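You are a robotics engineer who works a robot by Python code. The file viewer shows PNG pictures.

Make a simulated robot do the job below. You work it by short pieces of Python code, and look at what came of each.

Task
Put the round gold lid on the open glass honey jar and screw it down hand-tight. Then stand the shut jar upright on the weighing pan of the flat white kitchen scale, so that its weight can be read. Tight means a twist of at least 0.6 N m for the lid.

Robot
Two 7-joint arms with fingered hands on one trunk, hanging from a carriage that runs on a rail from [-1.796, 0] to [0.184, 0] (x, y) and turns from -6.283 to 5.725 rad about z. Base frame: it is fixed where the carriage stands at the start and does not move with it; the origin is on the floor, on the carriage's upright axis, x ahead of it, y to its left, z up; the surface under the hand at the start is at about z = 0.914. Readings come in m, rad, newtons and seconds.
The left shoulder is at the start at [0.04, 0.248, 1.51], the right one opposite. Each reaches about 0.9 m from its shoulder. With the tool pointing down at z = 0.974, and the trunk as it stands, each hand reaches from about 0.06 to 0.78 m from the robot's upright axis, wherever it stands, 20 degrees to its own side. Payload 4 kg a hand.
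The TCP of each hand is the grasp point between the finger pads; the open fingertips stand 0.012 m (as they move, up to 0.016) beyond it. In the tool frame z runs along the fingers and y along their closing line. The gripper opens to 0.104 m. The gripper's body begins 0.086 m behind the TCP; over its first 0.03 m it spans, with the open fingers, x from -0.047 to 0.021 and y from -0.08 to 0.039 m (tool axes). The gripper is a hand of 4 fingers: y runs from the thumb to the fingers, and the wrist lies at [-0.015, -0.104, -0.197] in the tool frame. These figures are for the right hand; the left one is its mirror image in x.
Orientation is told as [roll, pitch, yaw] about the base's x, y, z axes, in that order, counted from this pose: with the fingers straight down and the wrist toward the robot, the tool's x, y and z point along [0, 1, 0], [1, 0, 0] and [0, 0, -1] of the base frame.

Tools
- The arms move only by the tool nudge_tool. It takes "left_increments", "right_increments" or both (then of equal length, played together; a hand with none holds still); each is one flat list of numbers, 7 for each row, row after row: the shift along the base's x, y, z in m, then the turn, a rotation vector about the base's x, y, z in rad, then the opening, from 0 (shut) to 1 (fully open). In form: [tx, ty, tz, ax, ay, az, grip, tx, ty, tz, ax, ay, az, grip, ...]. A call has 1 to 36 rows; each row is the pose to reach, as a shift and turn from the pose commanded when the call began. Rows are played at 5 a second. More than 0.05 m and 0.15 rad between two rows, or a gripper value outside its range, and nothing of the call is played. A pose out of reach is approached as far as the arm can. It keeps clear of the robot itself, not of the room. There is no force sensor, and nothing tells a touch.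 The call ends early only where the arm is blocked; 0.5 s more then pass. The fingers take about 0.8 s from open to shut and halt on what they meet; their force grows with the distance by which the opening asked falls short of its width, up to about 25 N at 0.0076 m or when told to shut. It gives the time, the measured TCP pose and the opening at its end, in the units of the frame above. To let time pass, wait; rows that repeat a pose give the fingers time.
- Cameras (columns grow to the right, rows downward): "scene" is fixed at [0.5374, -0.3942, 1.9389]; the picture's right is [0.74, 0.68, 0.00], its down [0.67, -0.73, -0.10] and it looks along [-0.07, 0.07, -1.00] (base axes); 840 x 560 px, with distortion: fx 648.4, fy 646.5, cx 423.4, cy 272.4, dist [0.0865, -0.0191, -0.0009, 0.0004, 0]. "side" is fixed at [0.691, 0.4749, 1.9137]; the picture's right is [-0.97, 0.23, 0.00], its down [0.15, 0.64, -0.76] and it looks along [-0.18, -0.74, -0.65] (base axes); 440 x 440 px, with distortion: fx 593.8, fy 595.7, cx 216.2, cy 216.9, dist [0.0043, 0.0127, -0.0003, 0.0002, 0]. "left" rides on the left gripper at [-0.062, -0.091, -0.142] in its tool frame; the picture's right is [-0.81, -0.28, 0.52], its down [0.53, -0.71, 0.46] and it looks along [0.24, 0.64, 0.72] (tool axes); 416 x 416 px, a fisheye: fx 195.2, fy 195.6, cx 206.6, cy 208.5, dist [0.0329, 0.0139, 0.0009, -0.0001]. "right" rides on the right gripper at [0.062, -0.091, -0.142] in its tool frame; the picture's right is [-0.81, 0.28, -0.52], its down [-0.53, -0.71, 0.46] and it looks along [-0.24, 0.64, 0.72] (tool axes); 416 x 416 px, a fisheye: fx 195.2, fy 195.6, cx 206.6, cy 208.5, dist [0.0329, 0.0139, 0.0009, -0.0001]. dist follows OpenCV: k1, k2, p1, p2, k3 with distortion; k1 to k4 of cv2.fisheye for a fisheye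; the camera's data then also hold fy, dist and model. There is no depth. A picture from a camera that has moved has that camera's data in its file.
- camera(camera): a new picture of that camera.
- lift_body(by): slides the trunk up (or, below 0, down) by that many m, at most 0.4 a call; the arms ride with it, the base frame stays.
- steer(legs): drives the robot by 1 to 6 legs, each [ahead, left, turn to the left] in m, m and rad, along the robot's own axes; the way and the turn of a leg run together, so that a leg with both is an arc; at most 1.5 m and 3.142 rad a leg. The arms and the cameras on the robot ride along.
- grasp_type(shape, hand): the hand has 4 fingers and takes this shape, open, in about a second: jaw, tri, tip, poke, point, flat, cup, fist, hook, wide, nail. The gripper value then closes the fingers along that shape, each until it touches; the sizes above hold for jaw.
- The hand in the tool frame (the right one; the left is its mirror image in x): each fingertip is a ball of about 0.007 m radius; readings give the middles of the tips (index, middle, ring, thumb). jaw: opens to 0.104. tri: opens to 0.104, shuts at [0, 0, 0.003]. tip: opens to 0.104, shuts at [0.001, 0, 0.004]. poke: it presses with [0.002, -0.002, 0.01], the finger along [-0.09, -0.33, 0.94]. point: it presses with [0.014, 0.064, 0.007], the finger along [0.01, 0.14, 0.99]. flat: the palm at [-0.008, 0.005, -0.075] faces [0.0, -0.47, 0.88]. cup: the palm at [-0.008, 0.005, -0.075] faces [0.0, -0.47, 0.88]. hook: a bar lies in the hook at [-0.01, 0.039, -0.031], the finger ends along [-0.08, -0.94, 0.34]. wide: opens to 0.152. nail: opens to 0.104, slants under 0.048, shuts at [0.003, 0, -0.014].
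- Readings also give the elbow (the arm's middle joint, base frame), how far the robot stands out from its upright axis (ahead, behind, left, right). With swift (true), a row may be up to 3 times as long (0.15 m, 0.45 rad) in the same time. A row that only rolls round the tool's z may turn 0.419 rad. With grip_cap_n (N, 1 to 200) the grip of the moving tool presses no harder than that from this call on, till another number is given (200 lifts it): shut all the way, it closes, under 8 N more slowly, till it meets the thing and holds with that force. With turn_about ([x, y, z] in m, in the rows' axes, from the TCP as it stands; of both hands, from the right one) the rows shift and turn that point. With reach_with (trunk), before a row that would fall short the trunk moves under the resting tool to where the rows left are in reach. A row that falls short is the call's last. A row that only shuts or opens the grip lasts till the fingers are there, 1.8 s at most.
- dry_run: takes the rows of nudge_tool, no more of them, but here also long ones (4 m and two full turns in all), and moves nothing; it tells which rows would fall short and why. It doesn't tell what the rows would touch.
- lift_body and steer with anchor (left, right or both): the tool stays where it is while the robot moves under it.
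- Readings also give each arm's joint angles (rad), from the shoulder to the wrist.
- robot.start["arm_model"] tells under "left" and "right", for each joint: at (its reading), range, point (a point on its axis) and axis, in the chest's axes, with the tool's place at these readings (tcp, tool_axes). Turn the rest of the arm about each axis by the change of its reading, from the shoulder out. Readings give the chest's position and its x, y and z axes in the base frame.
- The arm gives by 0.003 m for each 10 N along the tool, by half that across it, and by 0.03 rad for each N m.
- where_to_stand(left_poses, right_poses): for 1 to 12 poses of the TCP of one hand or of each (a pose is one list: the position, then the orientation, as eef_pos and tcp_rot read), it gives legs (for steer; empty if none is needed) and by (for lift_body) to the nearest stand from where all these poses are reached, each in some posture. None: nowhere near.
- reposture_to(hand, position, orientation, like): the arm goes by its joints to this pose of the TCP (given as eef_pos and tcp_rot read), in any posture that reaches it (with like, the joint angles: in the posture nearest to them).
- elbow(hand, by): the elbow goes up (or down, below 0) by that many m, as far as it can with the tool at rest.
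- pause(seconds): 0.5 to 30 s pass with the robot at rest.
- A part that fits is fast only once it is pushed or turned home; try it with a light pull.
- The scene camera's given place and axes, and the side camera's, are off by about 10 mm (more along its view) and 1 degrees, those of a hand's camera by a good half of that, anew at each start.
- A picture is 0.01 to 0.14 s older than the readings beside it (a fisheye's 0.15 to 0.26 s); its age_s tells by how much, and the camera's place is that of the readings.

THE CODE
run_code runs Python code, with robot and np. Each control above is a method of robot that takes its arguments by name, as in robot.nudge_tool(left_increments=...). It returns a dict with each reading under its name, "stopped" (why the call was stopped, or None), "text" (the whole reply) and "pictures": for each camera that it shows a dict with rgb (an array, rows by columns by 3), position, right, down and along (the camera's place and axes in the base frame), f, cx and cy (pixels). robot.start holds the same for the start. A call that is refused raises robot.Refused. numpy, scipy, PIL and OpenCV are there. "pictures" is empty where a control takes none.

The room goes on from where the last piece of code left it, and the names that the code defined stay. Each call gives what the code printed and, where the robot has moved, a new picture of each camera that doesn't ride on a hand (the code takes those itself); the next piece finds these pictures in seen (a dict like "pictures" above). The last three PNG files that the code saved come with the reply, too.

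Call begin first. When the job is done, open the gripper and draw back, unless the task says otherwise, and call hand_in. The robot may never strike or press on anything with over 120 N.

Request:
begin()

```text
The code runs in /workdir/runs/start0.
clock: 0.0
left_eef_pos: [0.4586, -0.0323, 1.2204]
left_tcp_rot: [0.001, -0.003, 0.0]
left_width: 0.1038
left_shape: jaw
left_fingertips: [[-0.0058, 0.0583, 0.0032], [0.011, 0.0592, 0.0033], [0.0292, 0.0604, -0.0003], [0.0006, -0.0591, 0.0023]]
left_joint angles: [0.497, 0.07, -0.88, 1.984, -0.073, -1.836, 0.86]
left_elbow: [0.2089, 0.2476, 1.2371]
right_eef_pos: [0.3215, -0.4144, 1.2209]
right_tcp_rot: [0.001, -0.001, 0.001]
right_width: 0.1036
right_shape: jaw
right_fingertips: [[0.0061, 0.0583, 0.0028], [-0.0113, 0.059, 0.0041], [-0.0281, 0.0587, -0.0001], [0.0, -0.0587, 0.0019]]
right_joint angles: [-0.599, 0.459, 0.716, 2.51, 0.827, -1.436, 0.01]
right_elbow: [-0.0985, -0.4116, 1.2646]
trunk travel left (down, up): [-0.632, 0.131]
robot x, y, heading: [-0.0002, -0.0004, -0.003]
stands out: [0.534, 0.176, 0.324, 0.496]
chest position: [-0.0001, 0.0003, 1.5097]
chest axes: [[1.0, 0.0, 0.0], [0.0, 1.0, 0.0], [0.0, 0.0, 1.0]]
at 0 s; pictures: scene, side
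```

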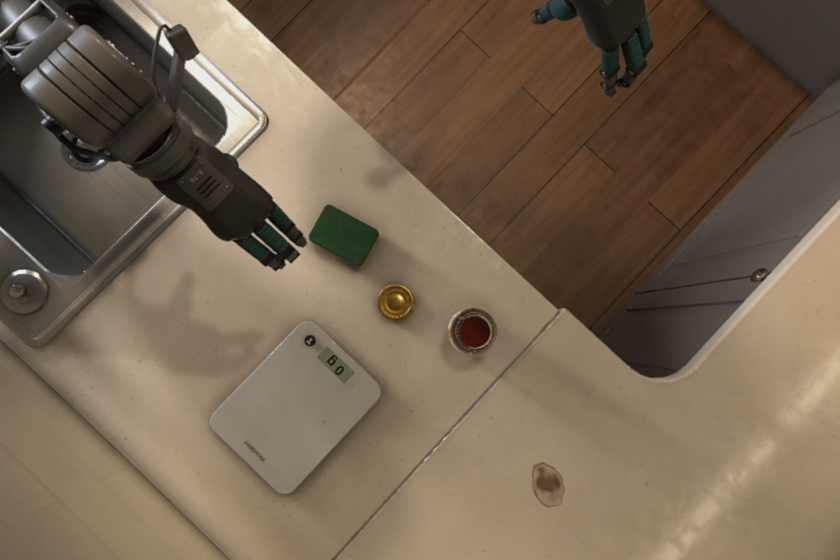

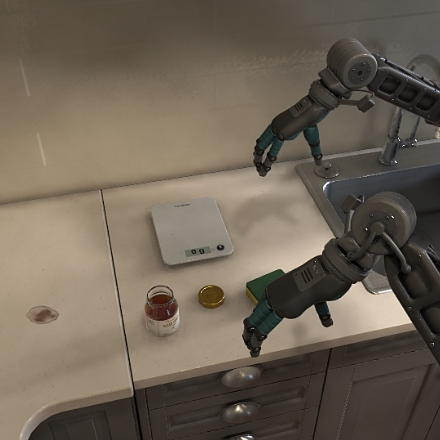

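```python
import cv2, json
from PIL import Image
print(robot.start.keys())
print(robot.start['arm_model'])
for k,p in robot.start['pictures'].items():
    print(k,{a:(b if a!='rgb' else b.shape) for a,b in p.items()})
def crop(p,x0,y0,x1,y1,s,name):
    im=Image.fromarray(p['rgb'][y0:y1,x0:x1]).resize(((x1-x0)*s,(y1-y0)*s),Image.BICUBIC); im.save(name)
P=robot.start['pictures']
crop(P['scene'],360,260,520,380,6,'a.png')
crop(P['side'],130,260,250,350,8,'b.png')
l=robot.camera(camera='left'); r=robot.camera(camera='right')
print(l.keys()); print(l['text'])
Image.fromarray(np.hstack([l['pictures']['left']['rgb'],r['pictures']['right']['rgb']])).resize((1664,832),Image.BICUBIC).save('c.png')
```

```text
dict_keys(['stopped', 'text', 'clock', 'left_eef_pos', 'left_tcp_rot', 'left_width', 'left_shape', 'left_fingertips', 'left_joint angles', 'left_elbow', 'right_eef_pos', 'right_tcp_rot', 'right_width', 'right_shape', 'right_fingertips', 'right_joint angles', 'right_elbow', 'trunk travel left (down, up)', 'robot x, y, heading', 'stands out', 'chest position', 'chest axes', 'pictures', 'arm_model'])
{'left': {'at': [0.49707, 0.06912, -0.88017, 1.98514, -0.07295, -1.83661, 0.86097], 'range': [[-1.15192, 2.96706], [-0.40143, 2.56563], [-2.56563, 2.56563], [0.03491, 2.51327], [-2.86234, 2.86234], [-2.00713, 2.00713], [-3.00197, 3.00197]], 'point': [[0.04, 0.1765, 0.0], [0.04, 0.2483, 0.0], [0.0863, 0.255, -0.0853], [0.2124, 0.247, -0.2766], [0.2717, 0.1571, -0.232], [0.354, -0.0178, -0.0914], [0.3871, -0.0178, -0.1353]], 'axis': [[0.0, -1.0, 0.0], [0.879, 0.0, 0.4768], [-0.4757, -0.0691, 0.8769], [-0.6566, -0.6355, -0.4063], [-0.3443, 0.7318, -0.5882], [-0.6059, -0.6517, -0.4561], [-0.6015, 0.0001, 0.7989]], 'slides': [False, False, False, False, False, False, False], 'tcp': [0.4584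, -0.0328, -0.2886], 'tool_axes': [[0.0001, 1.0, -0.0001], [1.0, -0.0001, -0.0004], [-0.0004, -0.0001, -1.0]]}, 'right': {'at': [-0.59865, 0.4592, 0.71646, 2.50996, 0.82798, -1.43606, 0.0103], 'range': [[-1.15192, 2.96706], [-0.40143, 2.56563], [-2.56563, 2.56563], [0.03491, 2.51327], [-2.86234, 2.86234], [-2.00713, 2.00713], [-3.00197, 3.00197]], 'point': [[0.04, -0.1765, 0.0], [0.04, -0.2483, 0.0], [-0.0092, -0.2914, -0.0721], [-0.0997, -0.4102, -0.2459], [0.0088, -0.4317, -0.209], [0.2173, -0.4293, -0.0922], [0.2504, -0.4292, -0.1361]], 'axis': [[0.0, -1.0, 0.0], [-0.8261, 0.0, 0.5635], [-0.5052, -0.4432, -0.7405], [-0.3541, -0.6761, 0.6462], [0.8724, 0.0102, 0.4887], [0.0087, -0.9999, 0.0053], [0.6015, 0.0009, -0.7989]], 'slides': [False, False, False, False, False, False, False], 'tcp': [0.3217, -0.4141, -0.2895], 'tool_axes': [[-0.0004, 1.0, 0.0009], [1.0, 0.0004, -0.0004], [-0.0004, 0.0009, -1.0]]}}
scene {'position': array([ 0.5374, -0.3942,  1.9389]), 'right': array([0.7354, 0.6776, 0.    ]), 'down': array([ 0.6745, -0.732 , -0.096 ]), 'along': array([-0.065 ,  0.0706, -0.9954]), 'f': 648.4, 'cx': 423.4, 'cy': 272.4, 'fy': 646.5, 'dist': array([ 0.0865, -0.0191, -0.0009,  0.0004,  0.    ]), 'model': 'radial', 'age_s': 0.098, 'rgb': (560, 840, 3)}
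right {'position': array([ 0.2315, -0.353 ,  1.3637]), 'right': array([ 0.2741, -0.8114,  0.5162]), 'down': array([-0.7137, -0.5313, -0.4563]), 'along': array([ 0.6446, -0.2433, -0.7247]), 'f': 195.2, 'cx': 206.6, 'cy': 208.5, 'fy': 195.6, 'dist': array([ 0.0329,  0.0139,  0.0009, -0.0001]), 'model': 'fisheye', 'age_s': 0.187, 'rgb': (416, 416, 3)}
left {'position': array([ 0.3676, -0.0958,  1.364 ]), 'right': array([-0.2732, -0.8105, -0.5181]), 'down': array([-0.7126,  0.5324, -0.4569]), 'along': array([ 0.6462,  0.2444, -0.723 ]), 'f': 195.2, 'cx': 206.6, 'cy': 208.5, 'fy': 195.6, 'dist': array([ 0.0329,  0.0139,  0.0009, -0.0001]), 'model': 'fisheye', 'age_s': 0.211, 'rgb': (416, 416, 3)}
side {'position': array([0.691 , 0.4749, 1.9137]), 'right': array([-0.9726,  0.2323,  0.    ]), 'down': array([ 0.1518,  0.6354, -0.7571]), 'along': array([-0.1759, -0.7364, -0.6533]), 'f': 593.8, 'cx': 216.2, 'cy': 216.9, 'fy': 595.7, 'dist': array([ 0.0043,  0.0127, -0.0003,  0.0002,  0.    ]), 'model': 'radial', 'age_s': 0.04, 'rgb': (440, 440, 3)}
dict_keys(['stopped', 'text', 'taken', 'pictures'])
taken
at 0 s; pictures: a.png, b.png, c.png
```

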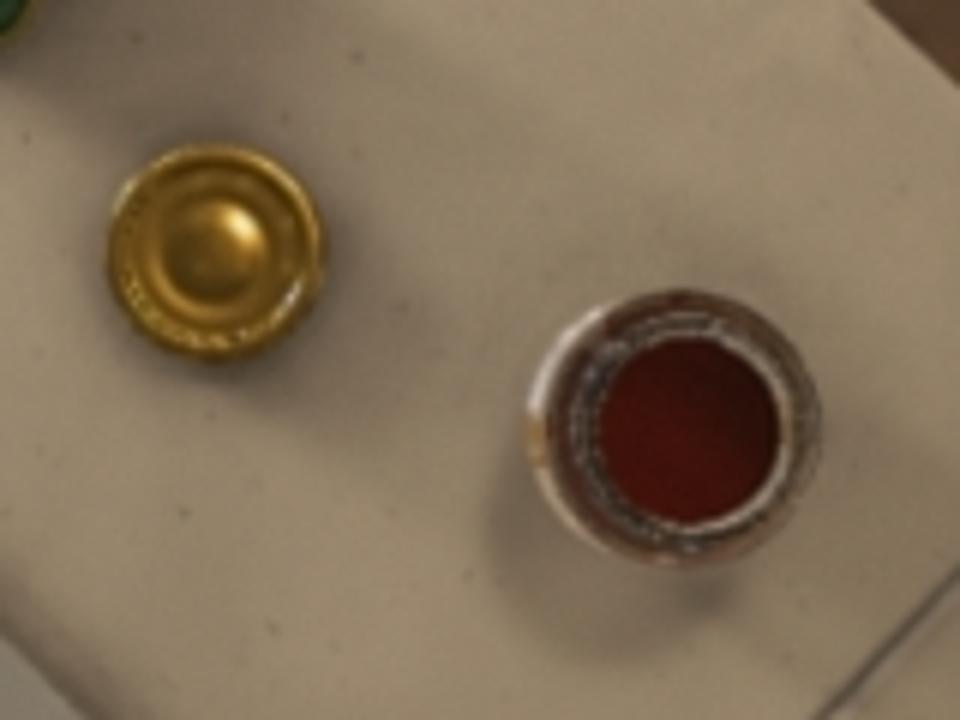

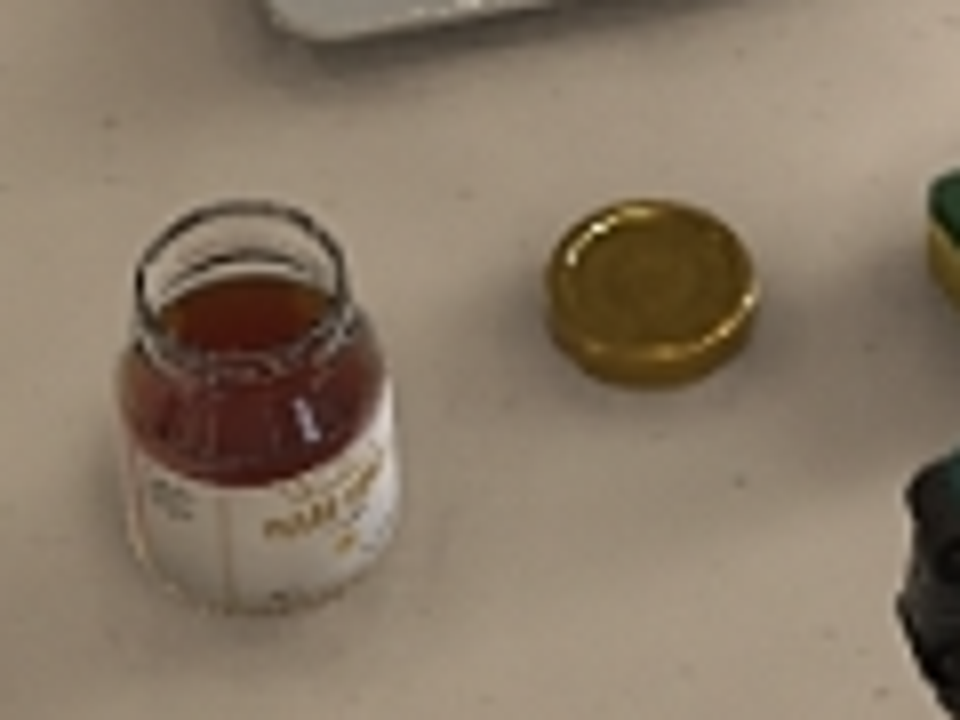

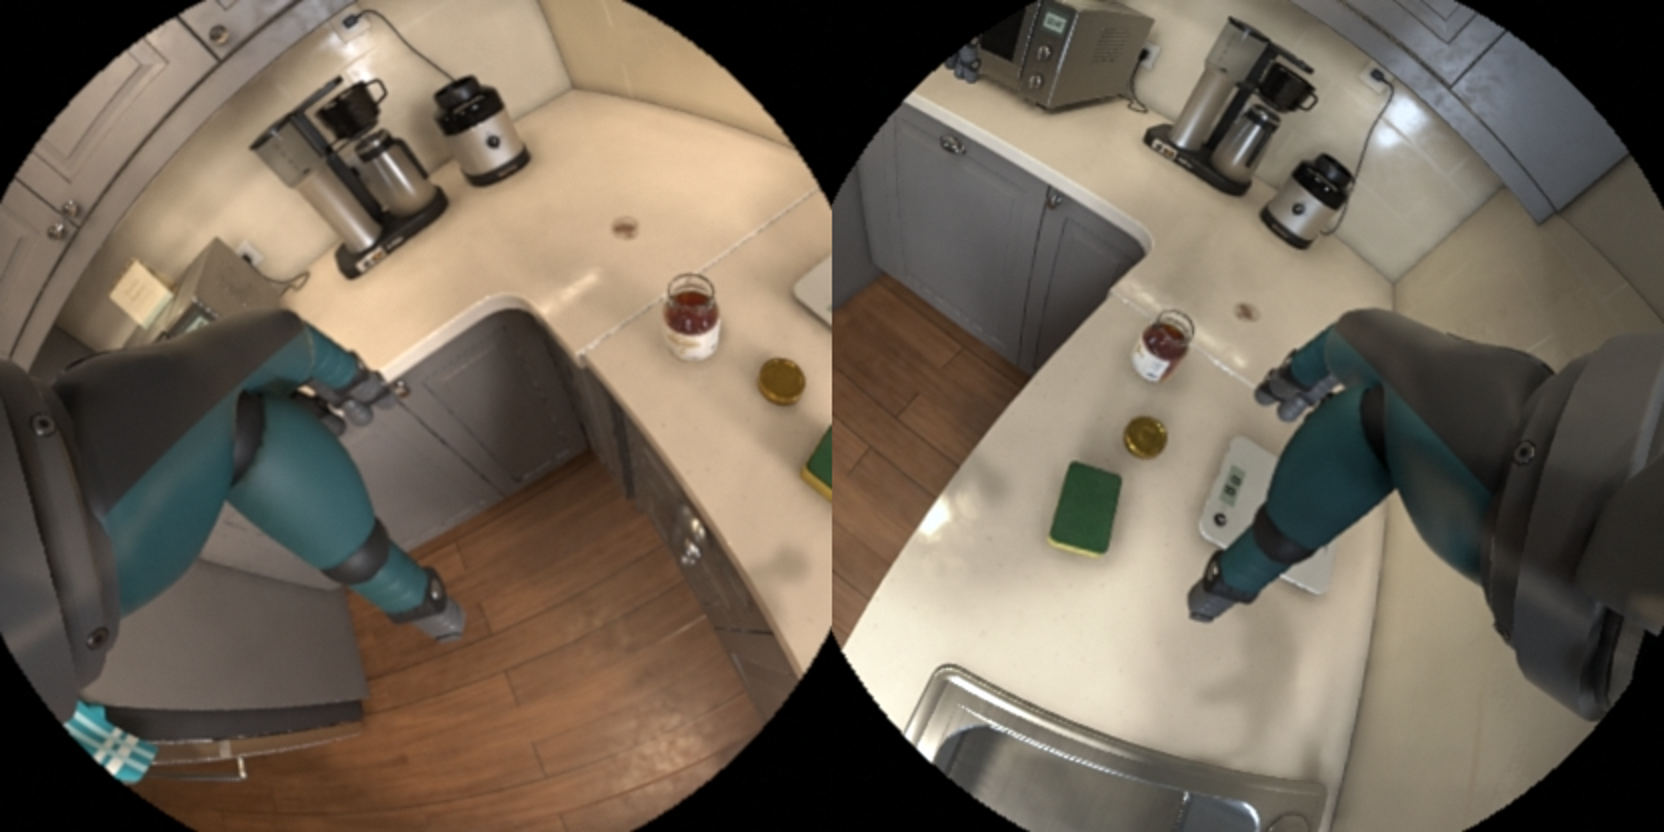

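```python
from scipy.spatial.transform import Rotation as Rot
from scipy.optimize import least_squares
def Kd(p):
    return np.array([[p['f'],0,p['cx']],[0,p['fy'],p['cy']],[0,0,1.]]),np.array(p['dist'],float)
def Rc(p):
    M=np.array([p['right'],p['down'],p['along']]).T
    U,_,V=np.linalg.svd(M); return U@V
def ray(p,uv):
    K,d=Kd(p); pt=np.array(uv,float).reshape(-1,1,2)
    n=(cv2.fisheye.undistortPoints(pt,K,d) if p['model']=='fisheye' else cv2.undistortPoints(pt,K,d)).reshape(-1,2)
    v=np.c_[n,np.ones(len(n))]@Rc(p).T
    v/=np.linalg.norm(v,axis=1)[:,None]
    return v[0] if np.ndim(uv)==1 else v
def proj(p,X):
    X=np.atleast_2d(X); c=(X-p['position'])@Rc(p); K,d=Kd(p)
    if p['model']=='fisheye':
        r=np.hypot(c[:,0],c[:,1]); th=np.arctan2(r,c[:,2]); td=th*(1+d[0]*th**2+d[1]*th**4+d[2]*th**6+d[3]*th**8)
        n=c[:,:2]*(td/np.maximum(r,1e-12))[:,None]
        return n*[K[0,0],K[1,1]]+[K[0,2],K[1,2]]
    return cv2.projectPoints(c,np.zeros(3),np.zeros(3),K,d)[0].reshape(-1,2)
def onz(p,uv,z):
    v=ray(p,uv); 
    t=(z-p['position'][2])/v[...,2]
    return p['position']+v*np.asarray(t)[...,None]
def tri(obs):
    A=np.zeros((3,3));b=np.zeros(3)
    for p,uv in obs:
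        v=ray(p,uv);M=np.eye(3)-np.outer(v,v);A+=M;b+=M@p['position']
    X=np.linalg.solve(A,b)
    return X,[np.round(proj(p,X)[0]-uv,1) for p,uv in obs]
np.set_printoptions(precision=4,suppress=True,linewidth=160)
S0=P['scene'];D0=P['side'];L0=l['pictures']['left'];R0=r['pictures']['right']
def c2(x,y,x0,y0,s): return np.array([x0+(x+.5)/s-.5,y0+(y+.5)/s-.5])
lid=[(S0,c2(216,250,360,260,6)),(D0,c2(652,277,130,260,8)),(L0,c2(782,378,0,0,2)),(R0,c2(1145-832,436,0,0,2))]
mouth=[(S0,c2(688,428,360,260,6)),(D0,c2(243,282,130,260,8)),(L0,c2(690,290,0,0,2)),(R0,c2(1177-832,325,0,0,2))]
for o in(lid,mouth):
    print(tri(o)); print(tri(o[:2])); print(tri(o[2:]))
for name,uv in dict(sp1=(328,204),sp2=(380,234),sp3=(360,266),sp4=(308,237)).items(): print(name,onz(S0,np.array(uv),0.944))
for uv in [(305,318),(386,391),(285,498),(205,422)]: print('scale',onz(S0,np.array(uv),0.934))
for uv in [(562,308),(230,0),(650,378),(690,372),(840,200),(340,553)]: print('counter',onz(S0,np.array(uv),0.914))
crop(S0,190,300,400,510,4,'a.png');crop(D0,130,180,260,290,7,'b.png')
```

```text
(array([ 0.4886, -0.3808,  0.9361]), [array([10.4,  5.7]), array([ 4.3, -1.6]), array([2.5, 0.9]), array([-0.2,  1.2])])
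(array([ 0.4832, -0.3871,  0.9247]), [array([5.4, 6.6]), array([ 6. , -0.7])])
(array([ 0.4948, -0.3801,  0.932 ]), [array([0. , 0.1]), array([ 0.1, -0.1])])
(array([ 0.6051, -0.3358,  1.0151]), [array([12.2,  6. ]), array([ 4.4, -2.3]), array([3.5, 0.9]), array([-1.2,  0.8])])
(array([ 0.6005, -0.3423,  1.0006]), [array([5.9, 7.1]), array([ 6.5, -0.2])])
(array([ 0.6175, -0.3367,  1.008 ]), [array([-0. , -0.1]), array([-0.1,  0.1])])
sp1 [ 0.2909 -0.3453  0.944 ]
sp2 [ 0.3823 -0.3251  0.944 ]
sp3 [ 0.3938 -0.3826  0.944 ]
sp4 [ 0.3039 -0.404   0.944 ]
scale [ 0.3855 -0.4988  0.934 ]
scale [ 0.5534 -0.4957  0.934 ]
scale [ 0.5495 -0.7113  0.934 ]
scale [ 0.3839 -0.7124  0.934 ]
counter [ 0.669  -0.2153  0.914 ]
counter [-0.0609 -0.2071  0.914 ]
counter [ 0.8393 -0.2053  0.914 ]
counter [ 0.8775 -0.157   0.914 ]
counter [0.87   0.2004 0.914 ]
counter [ 0.6661 -0.7188  0.914 ]
at 0 s; pictures: a.png, b.png
```

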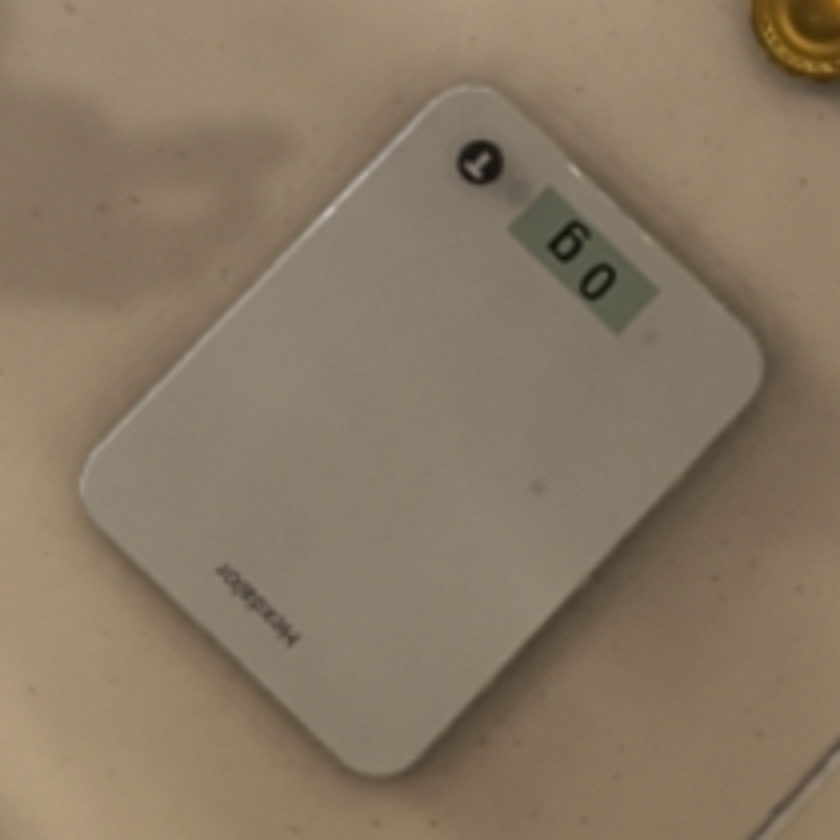

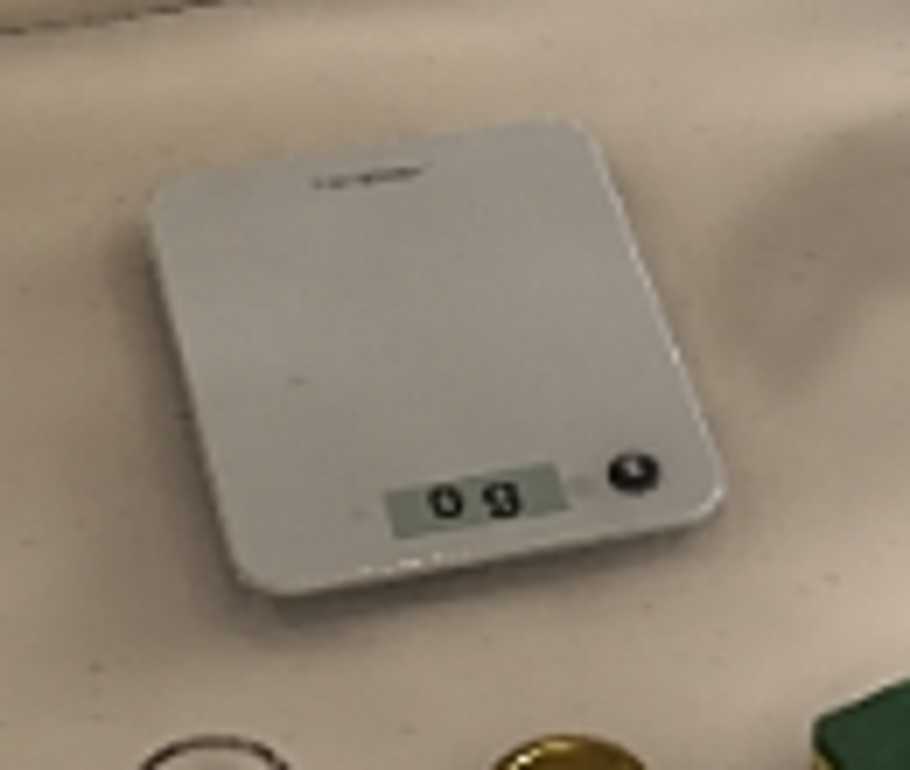

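```python
print('tap base',onz(D0,np.array([388,163.]),0.92), 'knob',onz(D0,np.array([327,170.]),0.92),onz(S0,np.array([24,290.]),0.92))
print('sink corner',onz(S0,np.array([268,120.]),0.92),onz(S0,np.array([38,347.]),0.92))
print('wall',onz(D0,np.array([100,190.]),0.914),onz(D0,np.array([280,162.]),0.914))
crop(D0,300,20,440,220,5,'a.png')
R_ref=np.array([[0,1,0],[1,0,0],[0,0,-1.]]).T
def rpy2R(rpy): return Rot.from_euler('xyz',rpy).as_matrix()@R_ref
def R2rpy(R): return Rot.from_matrix(R@R_ref.T).as_euler('xyz')
def side_R(az,tilt):
    z=np.array([np.cos(az)*np.cos(tilt),np.sin(az)*np.cos(tilt),-np.sin(tilt)])
    y=np.array([-np.sin(az),np.cos(az),0]); x=np.cross(y,z)
    return np.array([x,y,z]).T
RL=side_R(-np.pi/2,np.radians(15)); print(RL,R2rpy(RL))
J=np.array([0.612,-0.337,0.914])
lp=[list(J+[0,0,0.05])+list(R2rpy(RL)),list(J+[0,0.1,0.08])+list(R2rpy(RL))]
rp=[[0.612,-0.337,1.01,0,0,y] for y in(0.8,0.3,-0.3,-0.8,-1.3)]+[[0.49,-0.38,0.925,0,0,0],[0.47,-0.62,1.03,0,0,-0.7]]
print(robot.where_to_stand(left_poses=lp,right_poses=rp)['text'])
```

```text
tap base [-0.1089 -0.7597  0.92  ] knob [ 0.073  -0.7688  0.92  ] [ 0.0395 -0.7567  0.92  ]
sink corner [ 0.1216 -0.3098  0.92  ] [ 0.1174 -0.8034  0.92  ]
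wall [ 0.7032 -0.8339  0.914 ] [ 0.1867 -0.8442  0.914 ]
[[-0.      1.      0.    ]
 [ 0.2588  0.     -0.9659]
 [-0.9659  0.     -0.2588]] [-1.309  0.     0.   ]
legs: [[0.0753, 0.0, 0.0], [0.0, 0.0, -0.262]]
by: -0.3
at 0 s; pictures: scene, side, a.png
```

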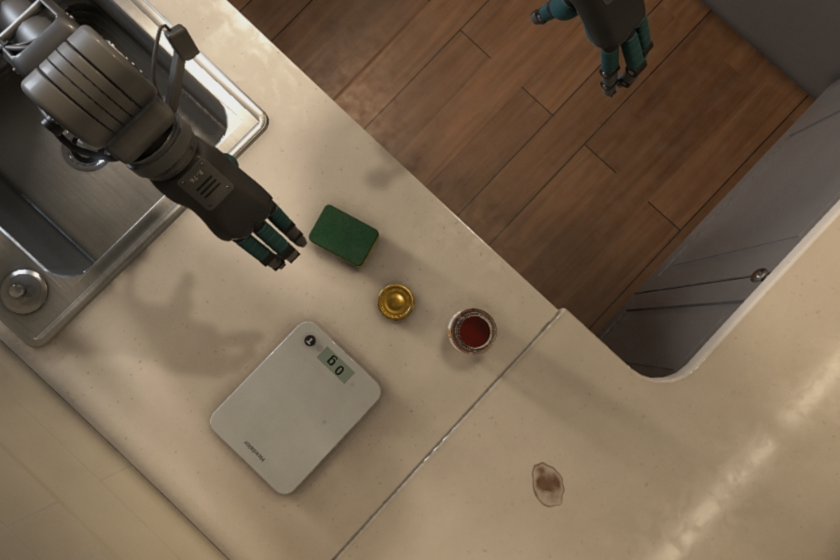

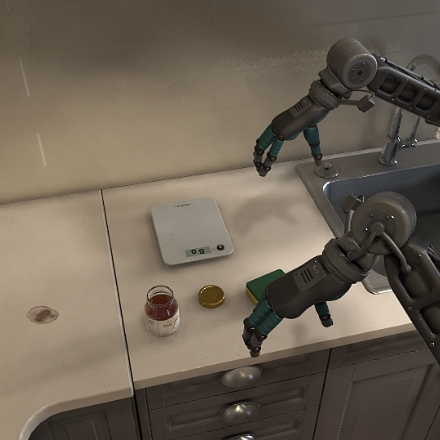

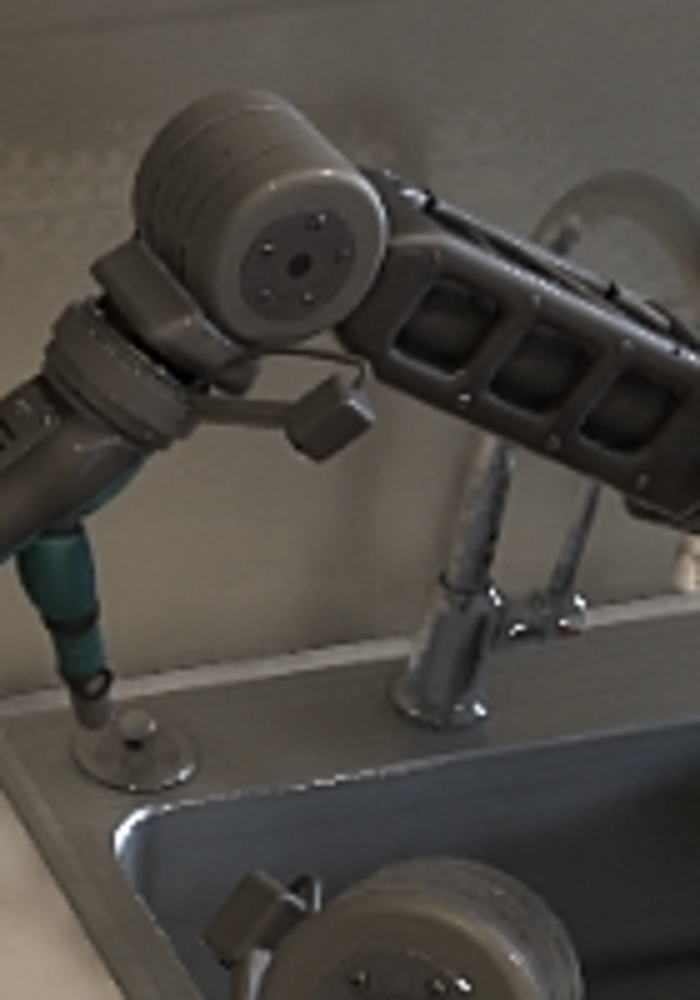

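```python
AM=robot.start['arm_model']
def fk(side,q):
    m=AM[side]; R=np.eye(3); t=np.zeros(3); pts=[]
    for i in range(7):
        a=np.array(m['axis'][i]);a/=np.linalg.norm(a);p=np.array(m['point'][i])
        pts.append(R@p+t)
        Ri=Rot.from_rotvec(a*(q[i]-m['at'][i])).as_matrix()
        t=R@(p-Ri@p)+t; R=R@Ri
    return R@np.array(m['tcp'])+t, R@np.array(m['tool_axes']).T, np.array(pts)
def ik(side,pos,R,stand,q0,w=0.002):
    x,h,z=stand; Rh=Rot.from_euler('z',h).as_matrix(); o=np.array([x,0,z])
    pc=Rh.T@(np.array(pos)-o); Rr=Rh.T@R
    lo,hi=np.array(AM[side]['range']).T; lo=lo+.05; hi=hi-.05
    def f(q):
        p,Rq,_=fk(side,q)
        return np.r_[p-pc,0.2*Rot.from_matrix(Rq@Rr.T).as_rotvec(),w*(q-q0)]
    s=least_squares(f,np.clip(q0,lo+1e-3,hi-1e-3),bounds=(lo,hi),max_nfev=40)
    return s.x,np.linalg.norm(s.fun[:6]),fk(side,s.x)[2]@Rh.T+o
import time;t0=time.time()
for stand in [(0.184,-0.65,1.51),(0.184,-0.65,1.40),(0.184,-0.4,1.40),(0.184,-0.65,1.3)]:
    print('stand',stand)
    q,e,pts=ik('left',J+[0,0,0.05],RL,stand,np.array([0.2,0.2,0,1.3,0,0,0.]))
    print(' left',q.round(2),round(e,4),pts[3])
    q=np.array(AM['right']['at'])
    for y in [0,0.5,1,1.5,2.0,1.0,0,-0.5,-1,-1.5,-2]:
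        q,e,pts=ik('right',J+[0,0,0.09],rpy2R([0,0,y]),stand,q)
        print('  ',y,q.round(2),round(e,4),pts[3])
print(time.time()-t0)
```

```text
stand (0.184, -0.65, 1.51)
 left [ 0.01 -0.09 -0.38  1.05  0.48  0.31  0.9 ] 0.0001 [0.3678 0.1214 1.1883]
   0 [ 0.21 -0.13 -0.3   1.41  0.17 -1.05 -0.38] 0.0 [ 0.173  -0.2396  1.2029]
   0.5 [ 0.36 -0.06 -0.32  1.26  0.56 -1.19 -0.92] 0.0 [ 0.1947 -0.284   1.2173]
   1 [ 0.55 -0.06 -0.34  0.97  0.76 -1.39 -1.41] 0.0 [ 0.2391 -0.3152  1.2504]
   1.5 [ 0.84 -0.15 -0.39  0.48  0.82 -1.52 -1.93] 0.0001 [ 0.3063 -0.3291  1.3182]
   2.0 [ 1.01 -0.24 -0.61  0.18  0.9  -1.57 -2.37] 0.0195 [ 0.3431 -0.3155  1.3672]
   1.0 [ 1.02 -0.19 -0.44  0.08  1.03 -1.23 -1.71] 0.0358 [ 0.3365 -0.3335  1.3675]
   0 [ 1.   -0.26 -0.59  0.08  0.79 -0.84 -0.58] 0.0978 [ 0.3445 -0.3088  1.3657]
   -0.5 [ 1.02 -0.35 -1.51  0.14  0.9  -0.88  0.6 ] 0.1046 [ 0.3504 -0.2618  1.3567]
   -1 [ 0.89  0.22 -1.53  1.33  0.27 -1.35  1.7 ] 0.0001 [ 0.2414 -0.4066  1.3072]
   -1.5 [ 0.85  0.04 -1.43  1.1   0.28 -1.6   2.  ] 0.0 [ 0.2742 -0.3576  1.2997]
   -2 [ 0.87 -0.18 -1.3   0.73  0.33 -1.73  2.29] 0.0 [ 0.314  -0.3008  1.3144]
stand (0.184, -0.65, 1.4)
 left [-0.19 -0.25 -0.2   1.54  0.57 -0.07  0.55] 0.0 [0.2903 0.1215 1.0873]
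   0 [ 0.28 -0.09 -0.36  1.66  0.19 -1.33 -0.26] 0.0 [ 0.1824 -0.2614  1.0983]
   0.5 [ 0.41 -0.03 -0.34  1.52  0.56 -1.43 -0.74] 0.0 [ 0.2004 -0.3007  1.114 ]
   1 [ 0.58 -0.02 -0.36  1.27  0.8  -1.6  -1.2 ] 0.0 [ 0.2358 -0.3292  1.1437]
   1.5 [ 0.77 -0.06 -0.43  0.96  0.91 -1.78 -1.65] 0.0 [ 0.2807 -0.3444  1.1881]
   2.0 [ 1.   -0.17 -0.55  0.55  0.9  -1.9  -2.15] 0.0001 [ 0.331  -0.3366  1.2497]
   1.0 [ 0.55 -0.12 -0.24  1.27  0.66 -1.67 -1.27] 0.0 [ 0.2458 -0.3029  1.1409]
   0 [ 0.22 -0.31 -0.18  1.66  0.02 -1.35 -0.48] 0.0 [ 0.2052 -0.1966  1.1066]
   -0.5 [ 0.15 -0.35 -0.28  1.69 -0.36 -1.28  0.08] 0.0 [ 0.1982 -0.1723  1.1065]
   -1 [ 0.21 -0.35 -0.4   1.59 -0.67 -1.42  0.7 ] 0.0 [ 0.211  -0.1781  1.1117]
   -1.5 [ 0.36 -0.35 -0.49  1.38 -0.77 -1.7   1.26] 0.0 [ 0.2458 -0.2016  1.1292]
   -2 [ 0.57 -0.35 -0.54  1.11 -0.61 -1.96  1.79] 0.0045 [ 0.2878 -0.2319  1.1619]
stand (0.184, -0.4, 1.4)
 left [-0.06 -0.26 -0.41  1.34  0.6  -0.06  0.54] 0.0 [0.2906 0.1213 1.0884]
   0 [ 0.13  0.11 -0.21  1.9   0.24 -1.36 -0.13] 0.0 [ 0.1789 -0.3004  1.0837]
   0.5 [ 0.23  0.21 -0.2   1.77  0.64 -1.43 -0.61] 0.0 [ 0.1956 -0.3411  1.0971]
   1 [ 0.39  0.25 -0.23  1.57  0.91 -1.6  -1.06] 0.0 [ 0.2315 -0.3678  1.1182]
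   1.5 [ 0.56  0.24 -0.33  1.33  1.05 -1.8  -1.48] 0.0 [ 0.276  -0.3824  1.1469]
   2.0 [ 0.75  0.24 -0.53  1.11  1.13 -1.96 -1.89] 0.0 [ 0.3182 -0.3919  1.1838]
   1.0 [ 0.38  0.2  -0.19  1.57  0.87 -1.63 -1.09] 0.0 [ 0.2352 -0.3549  1.1143]
   0 [ 0.1  -0.07 -0.09  1.89  0.14 -1.39 -0.3 ] 0.0 [ 0.1927 -0.247   1.0814]
   -0.5 [ 0.05 -0.23 -0.13  1.91 -0.33 -1.35  0.14] 0.0 [ 0.1973 -0.1923  1.0867]
   -1 [ 0.08 -0.35 -0.17  1.82 -0.74 -1.42  0.63] 0.0 [ 0.2196 -0.1583  1.1005]
   -1.5 [ 0.21 -0.35 -0.22  1.64 -0.93 -1.68  1.14] 0.0 [ 0.2545 -0.1715  1.1103]
   -2 [ 0.38 -0.35 -0.2   1.42 -0.93 -1.96  1.61] 0.0015 [ 0.298  -0.1904  1.1297]
stand (0.184, -0.65, 1.3)
 left [-0.25 -0.35 -0.22  1.84  0.1  -0.33  0.91] 0.0001 [0.2584 0.1071 0.9996]
   0 [ 0.42 -0.07 -0.39  1.79  0.23 -1.57 -0.16] 0.0 [ 0.213  -0.2892  1.0173]
   0.5 [ 0.53 -0.03 -0.34  1.65  0.59 -1.64 -0.61] 0.0 [ 0.2274 -0.3189  1.0343]
   1 [ 0.67 -0.03 -0.34  1.42  0.84 -1.78 -1.04] 0.0 [ 0.2559 -0.342   1.0643]
   1.5 [ 0.84 -0.06 -0.4   1.13  0.97 -1.95 -1.48] 0.0 [ 0.2911 -0.3552  1.1061]
   2.0 [ 1.13  0.   -0.88  0.82  1.39 -1.96 -1.89] 0.0001 [ 0.3191 -0.3866  1.1783]
   1.0 [ 0.78  0.18 -0.61  1.41  1.13 -1.6  -0.92] 0.0 [ 0.2351 -0.403   1.0887]
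   0 [ 0.51  0.1  -0.53  1.79  0.39 -1.51  0.02] 0.0 [ 0.1992 -0.3457  1.0298]
   -0.5 [ 0.47  0.   -0.59  1.82 -0.02 -1.62  0.46] 0.0 [ 0.2096 -0.3116  1.0218]
   -1 [ 0.48 -0.12 -0.63  1.72 -0.35 -1.79  0.86] 0.0 [ 0.2362 -0.2801  1.0285]
   -1.5 [ 0.52 -0.31 -0.57  1.52 -0.66 -1.96  1.18] 0.0 [ 0.2719 -0.2356  1.0481]
   -2 [ 0.49 -0.35 -0.51  1.44 -0.75 -1.96  1.57] 0.0465 [ 0.2737 -0.2221  1.0493]
6.451453685760498
at 0 s; pictures: none, as the robot has not moved
```

```python
st={}
def upd(r):
    global st
    st={**st,**{k:v for k,v in r.items() if k not in('pictures','text')}}
    if r.get('stopped'): print('STOPPED:',r['stopped'])
    return r
def pose(h): return np.array(st[h+'_eef_pos']),rpy2R(st[h+'_tcp_rot'])
upd(robot.start)
shots=[]
def shot(c,tag=''):
    p=dict(robot.camera(camera=c)['pictures'][c]); p['cam']=c; p['tag']=tag
    if c in('left','right'): p['tcp']=pose(c); p['tips']=np.array(st[c+'_fingertips'])
    p['id']=len(shots); shots.append(p); return p
for c in('scene','side','left','right'): shot(c,'start')
r=upd(robot.steer(legs=[[0.175,0,0],[0,0,-0.5]])); print(r['text'])
a=shot('left');b=shot('right')
def pair(ps,name='c.png',s=2):
    im=np.hstack([p['rgb'] for p in ps]); Image.fromarray(im).resize((im.shape[1]*s,im.shape[0]*s),Image.BICUBIC).save(name)
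pair([a,b])
```

```text
clock: 3.1
left_eef_pos: [0.5637, -0.2483, 1.2213]
left_tcp_rot: [-0.001, 0.001, -0.499]
left_width: 0.1038
left_shape: jaw
left_fingertips: [[-0.0058, 0.0583, 0.0032], [0.011, 0.0592, 0.0033], [0.0292, 0.0604, -0.0003], [0.0006, -0.0591, 0.0023]]
left_joint angles: [0.497, 0.07, -0.88, 1.984, -0.073, -1.836, 0.86]
left_elbow: [0.4825, 0.1158, 1.2349]
right_eef_pos: [0.2626, -0.5173, 1.2206]
right_tcp_rot: [0.0, 0.003, -0.5]
right_width: 0.1039
right_shape: jaw
right_fingertips: [[0.0061, 0.0583, 0.0028], [-0.0113, 0.059, 0.0041], [-0.0281, 0.0587, -0.0001], [0.0, -0.0587, 0.0019]]
right_joint angles: [-0.599, 0.459, 0.716, 2.51, 0.827, -1.436, 0.01]
right_elbow: [-0.1047, -0.3152, 1.2634]
trunk travel left (down, up): [-0.632, 0.131]
robot x, y, heading: [0.1755, -0.0022, -0.499]
stands out: [0.534, 0.176, 0.324, 0.496]
chest position: [0.1775, -0.0001, 1.5101]
chest axes: [[0.8781, -0.4785, 0.0], [0.4785, 0.8781, -0.0001], [0.0001, 0.0001, 1.0]]
at 3 s; pictures: scene, side, c.png
```

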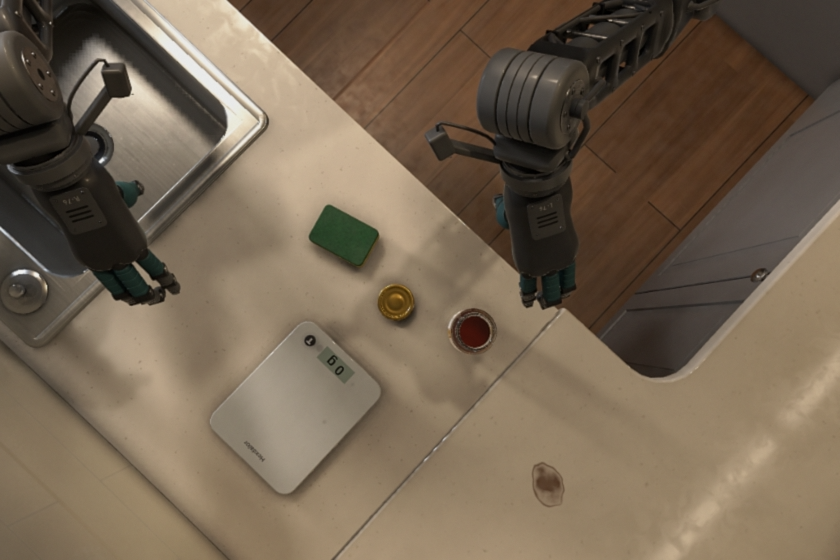

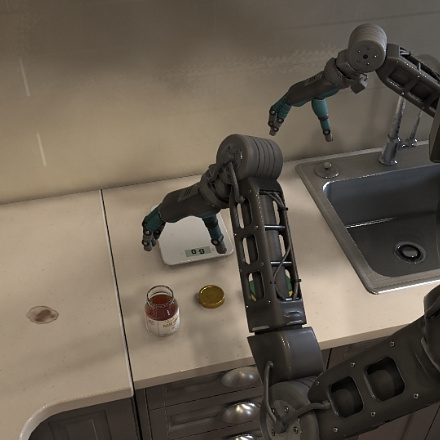

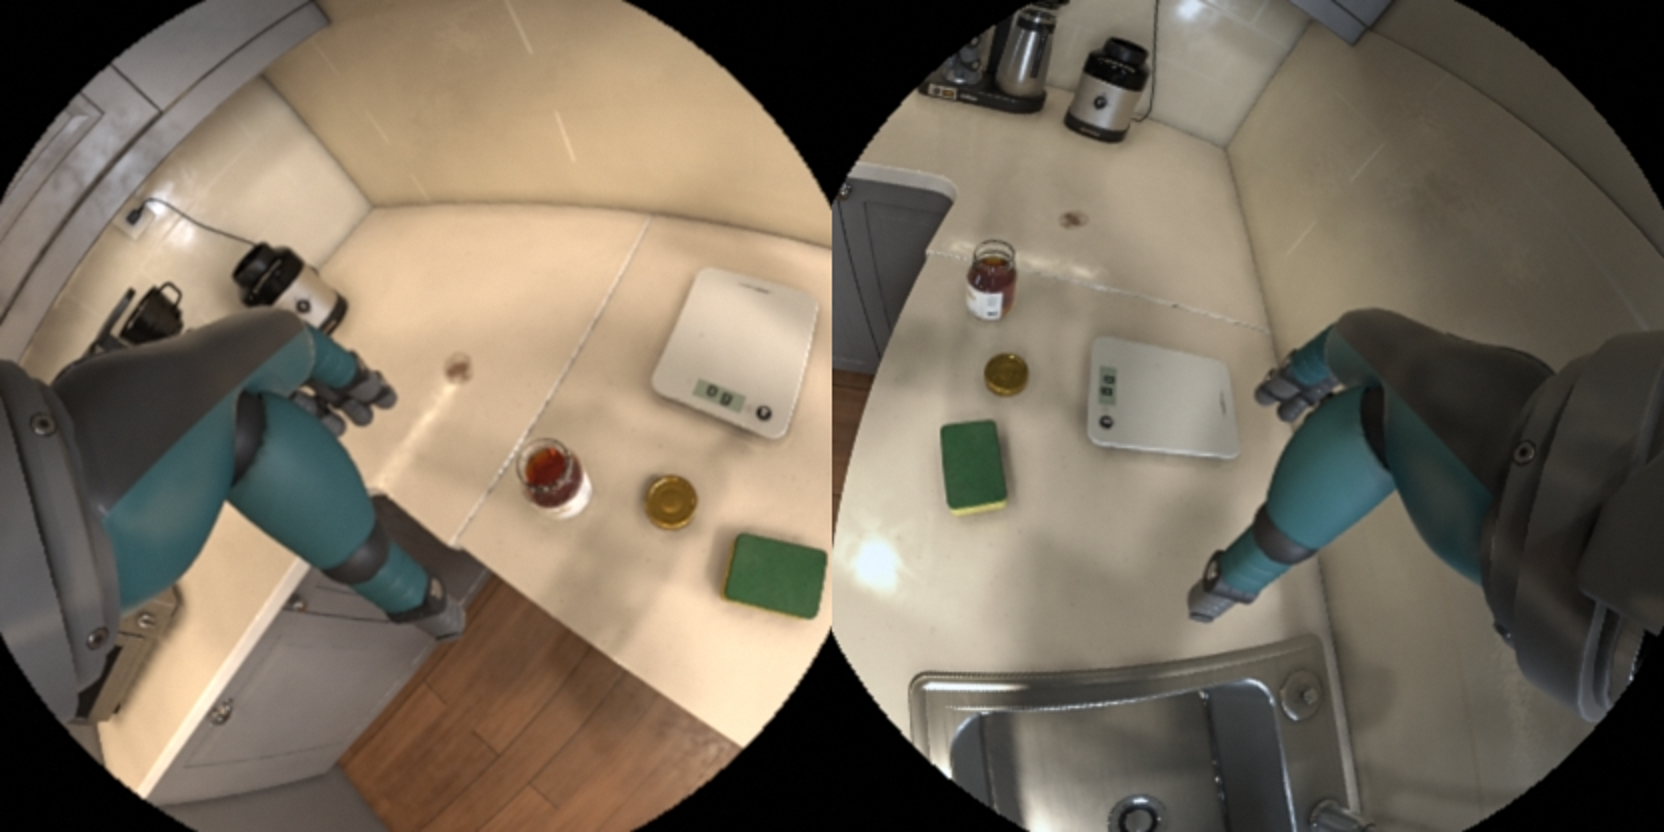

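```python
r=upd(robot.lift_body(by=-0.07))
cmd={h:[*pose(h),1.0] for h in('left','right')}
def rows_for(h,way,n_each):
    p0,R0_,g0=cmd[h]; out=[]; pp,RR,gg=p0,R0_,g0
    for (p,R,g),n in zip(way,n_each):
        rv=Rot.from_matrix(R@RR.T).as_rotvec()
        for i in range(1,n+1):
            s=i/n; Ri=Rot.from_rotvec(rv*s).as_matrix()@RR
            out+=list(pp+(p-pp)*s-p0)+list(Rot.from_matrix(Ri@R0_.T).as_rotvec())+[float(np.clip(gg+(g-gg)*s,0,1))]
        pp,RR,gg=p,R,g
    return [float(x) for x in out]
def fill(h,way):
    pp,RR,gg=cmd[h]; o=[]
    for w in way:
        p=pp if w.get('p') is None else np.array(w['p'],float)
        if 'd' in w: p=pp+np.array(w['d'],float)
        R=w.get('R',RR); g=w.get('g',gg); o.append((p,R,g)); pp,RR,gg=p,R,g
    return o
def report(h):
    p,R=pose(h)
    print(h,'pos',p,'rpy',st[h+'_tcp_rot'],'w',st[h+'_width'],'err mm',((p-cmd[h][0])*1000).round(1),'rot err',Rot.from_matrix(R@cmd[h][1].T).as_rotvec().round(4),'q',st[h+'_joint angles'])
def move(h,*way,v=0.03,w=0.1,dry=False,quiet=False,**kw):
    W=fill(h,way); ns=[]; pp,RR,_=cmd[h]
    for (p,R,g),ww in zip(W,way):
        ns.append(max(ww.get('n',1),int(np.ceil(np.linalg.norm(p-pp)/v-1e-6)),int(np.ceil(Rot.from_matrix(R@RR.T).magnitude()/w-1e-6)))); pp,RR=p,R
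    rows=rows_for(h,W,ns)
    if dry:
        r=robot.dry_run(**{h+'_increments':rows}); print(r['text']); return r
    r=upd(robot.nudge_tool(**{h+'_increments':rows},**kw))
    cmd[h]=list(W[-1])
    if r.get('stopped'): print(r['text'])
    if not quiet: report(h)
    return r
print(cmd)
move('left',dict(p=[0.612,-0.17,1.08],R=side_R(-np.pi/2,np.radians(20))),dry=True)
move('right',dict(p=[0.42,-0.45,1.08],R=rpy2R([0,0,0])),dry=True)
```

```text
{'left': [array([ 0.5648, -0.2478,  1.1522]), array([[ 0.4785,  0.8781, -0.0014],
       [ 0.8781, -0.4785, -0.0004],
       [-0.001 , -0.001 , -1.    ]]), 1.0], 'right': [array([ 0.2629, -0.5165,  1.1519]), array([[ 0.4794,  0.8776, -0.0026],
       [ 0.8776, -0.4794,  0.0014],
       [ 0.    , -0.003 , -1.    ]]), 1.0]}
every row is in reach
left fingertips at the last pose, as now bent (base frame): [[0.67, -0.175, 1.084], [0.671, -0.171, 1.068], [0.672, -0.161, 1.053], [0.553, -0.173, 1.079]]
every row is in reach
right fingertips at the last pose, as now bent (base frame): [[0.478, -0.445, 1.076], [0.479, -0.462, 1.075], [0.479, -0.479, 1.079], [0.361, -0.451, 1.077]]
at 5 s; pictures: scene, side
```

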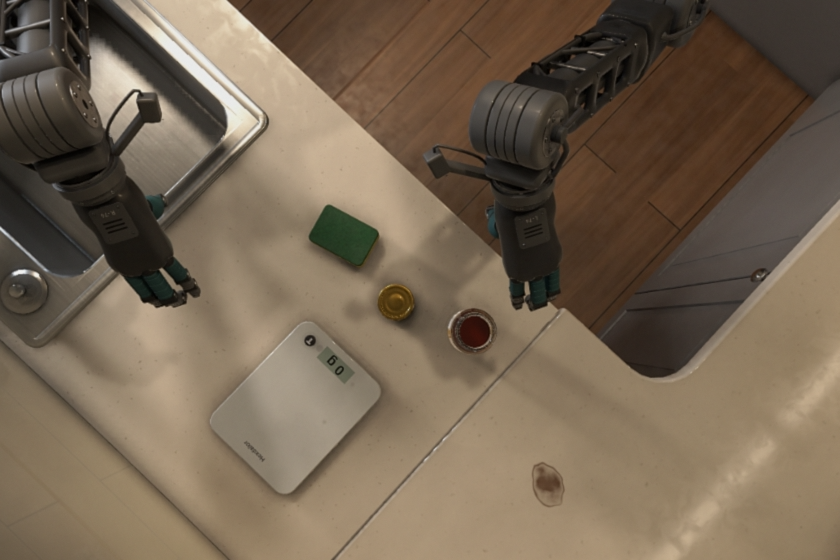

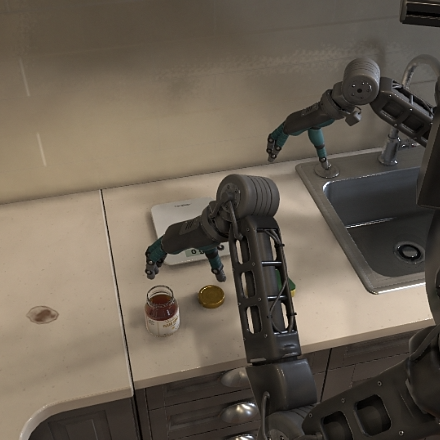

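```python
a0=shot('left');b0=shot('right')
move('left',dict(p=[0.612,-0.17,1.08],R=side_R(-np.pi/2,np.radians(20))))
move('right',dict(p=[0.42,-0.45,1.08],R=rpy2R([0,0,0])))
upd(robot.pause(seconds=0.5)); report('left');report('right')
a=shot('left');b=shot('right');pair([a,b]); print(st['left_elbow'],st['right_elbow'],st['chest position'])
```

```text
left pos [ 0.6113 -0.1707  1.079 ] rpy [-1.223, 0.002, 0.001] w 0.1038 err mm [-0.7 -0.7 -1. ] rot err [-0.0013  0.002   0.001 ] q [-0.339, 0.29, -0.379, 2.079, -0.065, -0.367, 1.557]
right pos [ 0.4193 -0.451   1.0786] rpy [0.001, 0.0, 0.0] w 0.1039 err mm [-0.7 -1.  -1.4] rot err [0.001 0.    0.   ] q [-0.199, 0.634, 0.049, 2.213, 0.773, -1.276, -0.148]
left pos [ 0.6114 -0.1707  1.0789] rpy [-1.221, 0.002, 0.001] w 0.1038 err mm [-0.6 -0.7 -1.1] rot err [0.0007 0.002  0.001 ] q [-0.339, 0.29, -0.379, 2.079, -0.065, -0.368, 1.557]
right pos [ 0.4193 -0.451   1.0787] rpy [0.001, 0.0, 0.0] w 0.1039 err mm [-0.7 -1.  -1.3] rot err [0.001 0.    0.   ] q [-0.199, 0.634, 0.051, 2.213, 0.773, -1.276, -0.147]
[0.3011, 0.307, 1.1344] [-0.0192, -0.3995, 1.1793] [0.1779, -0.0008, 1.4404]
at 11 s; pictures: scene, side, c.png
```

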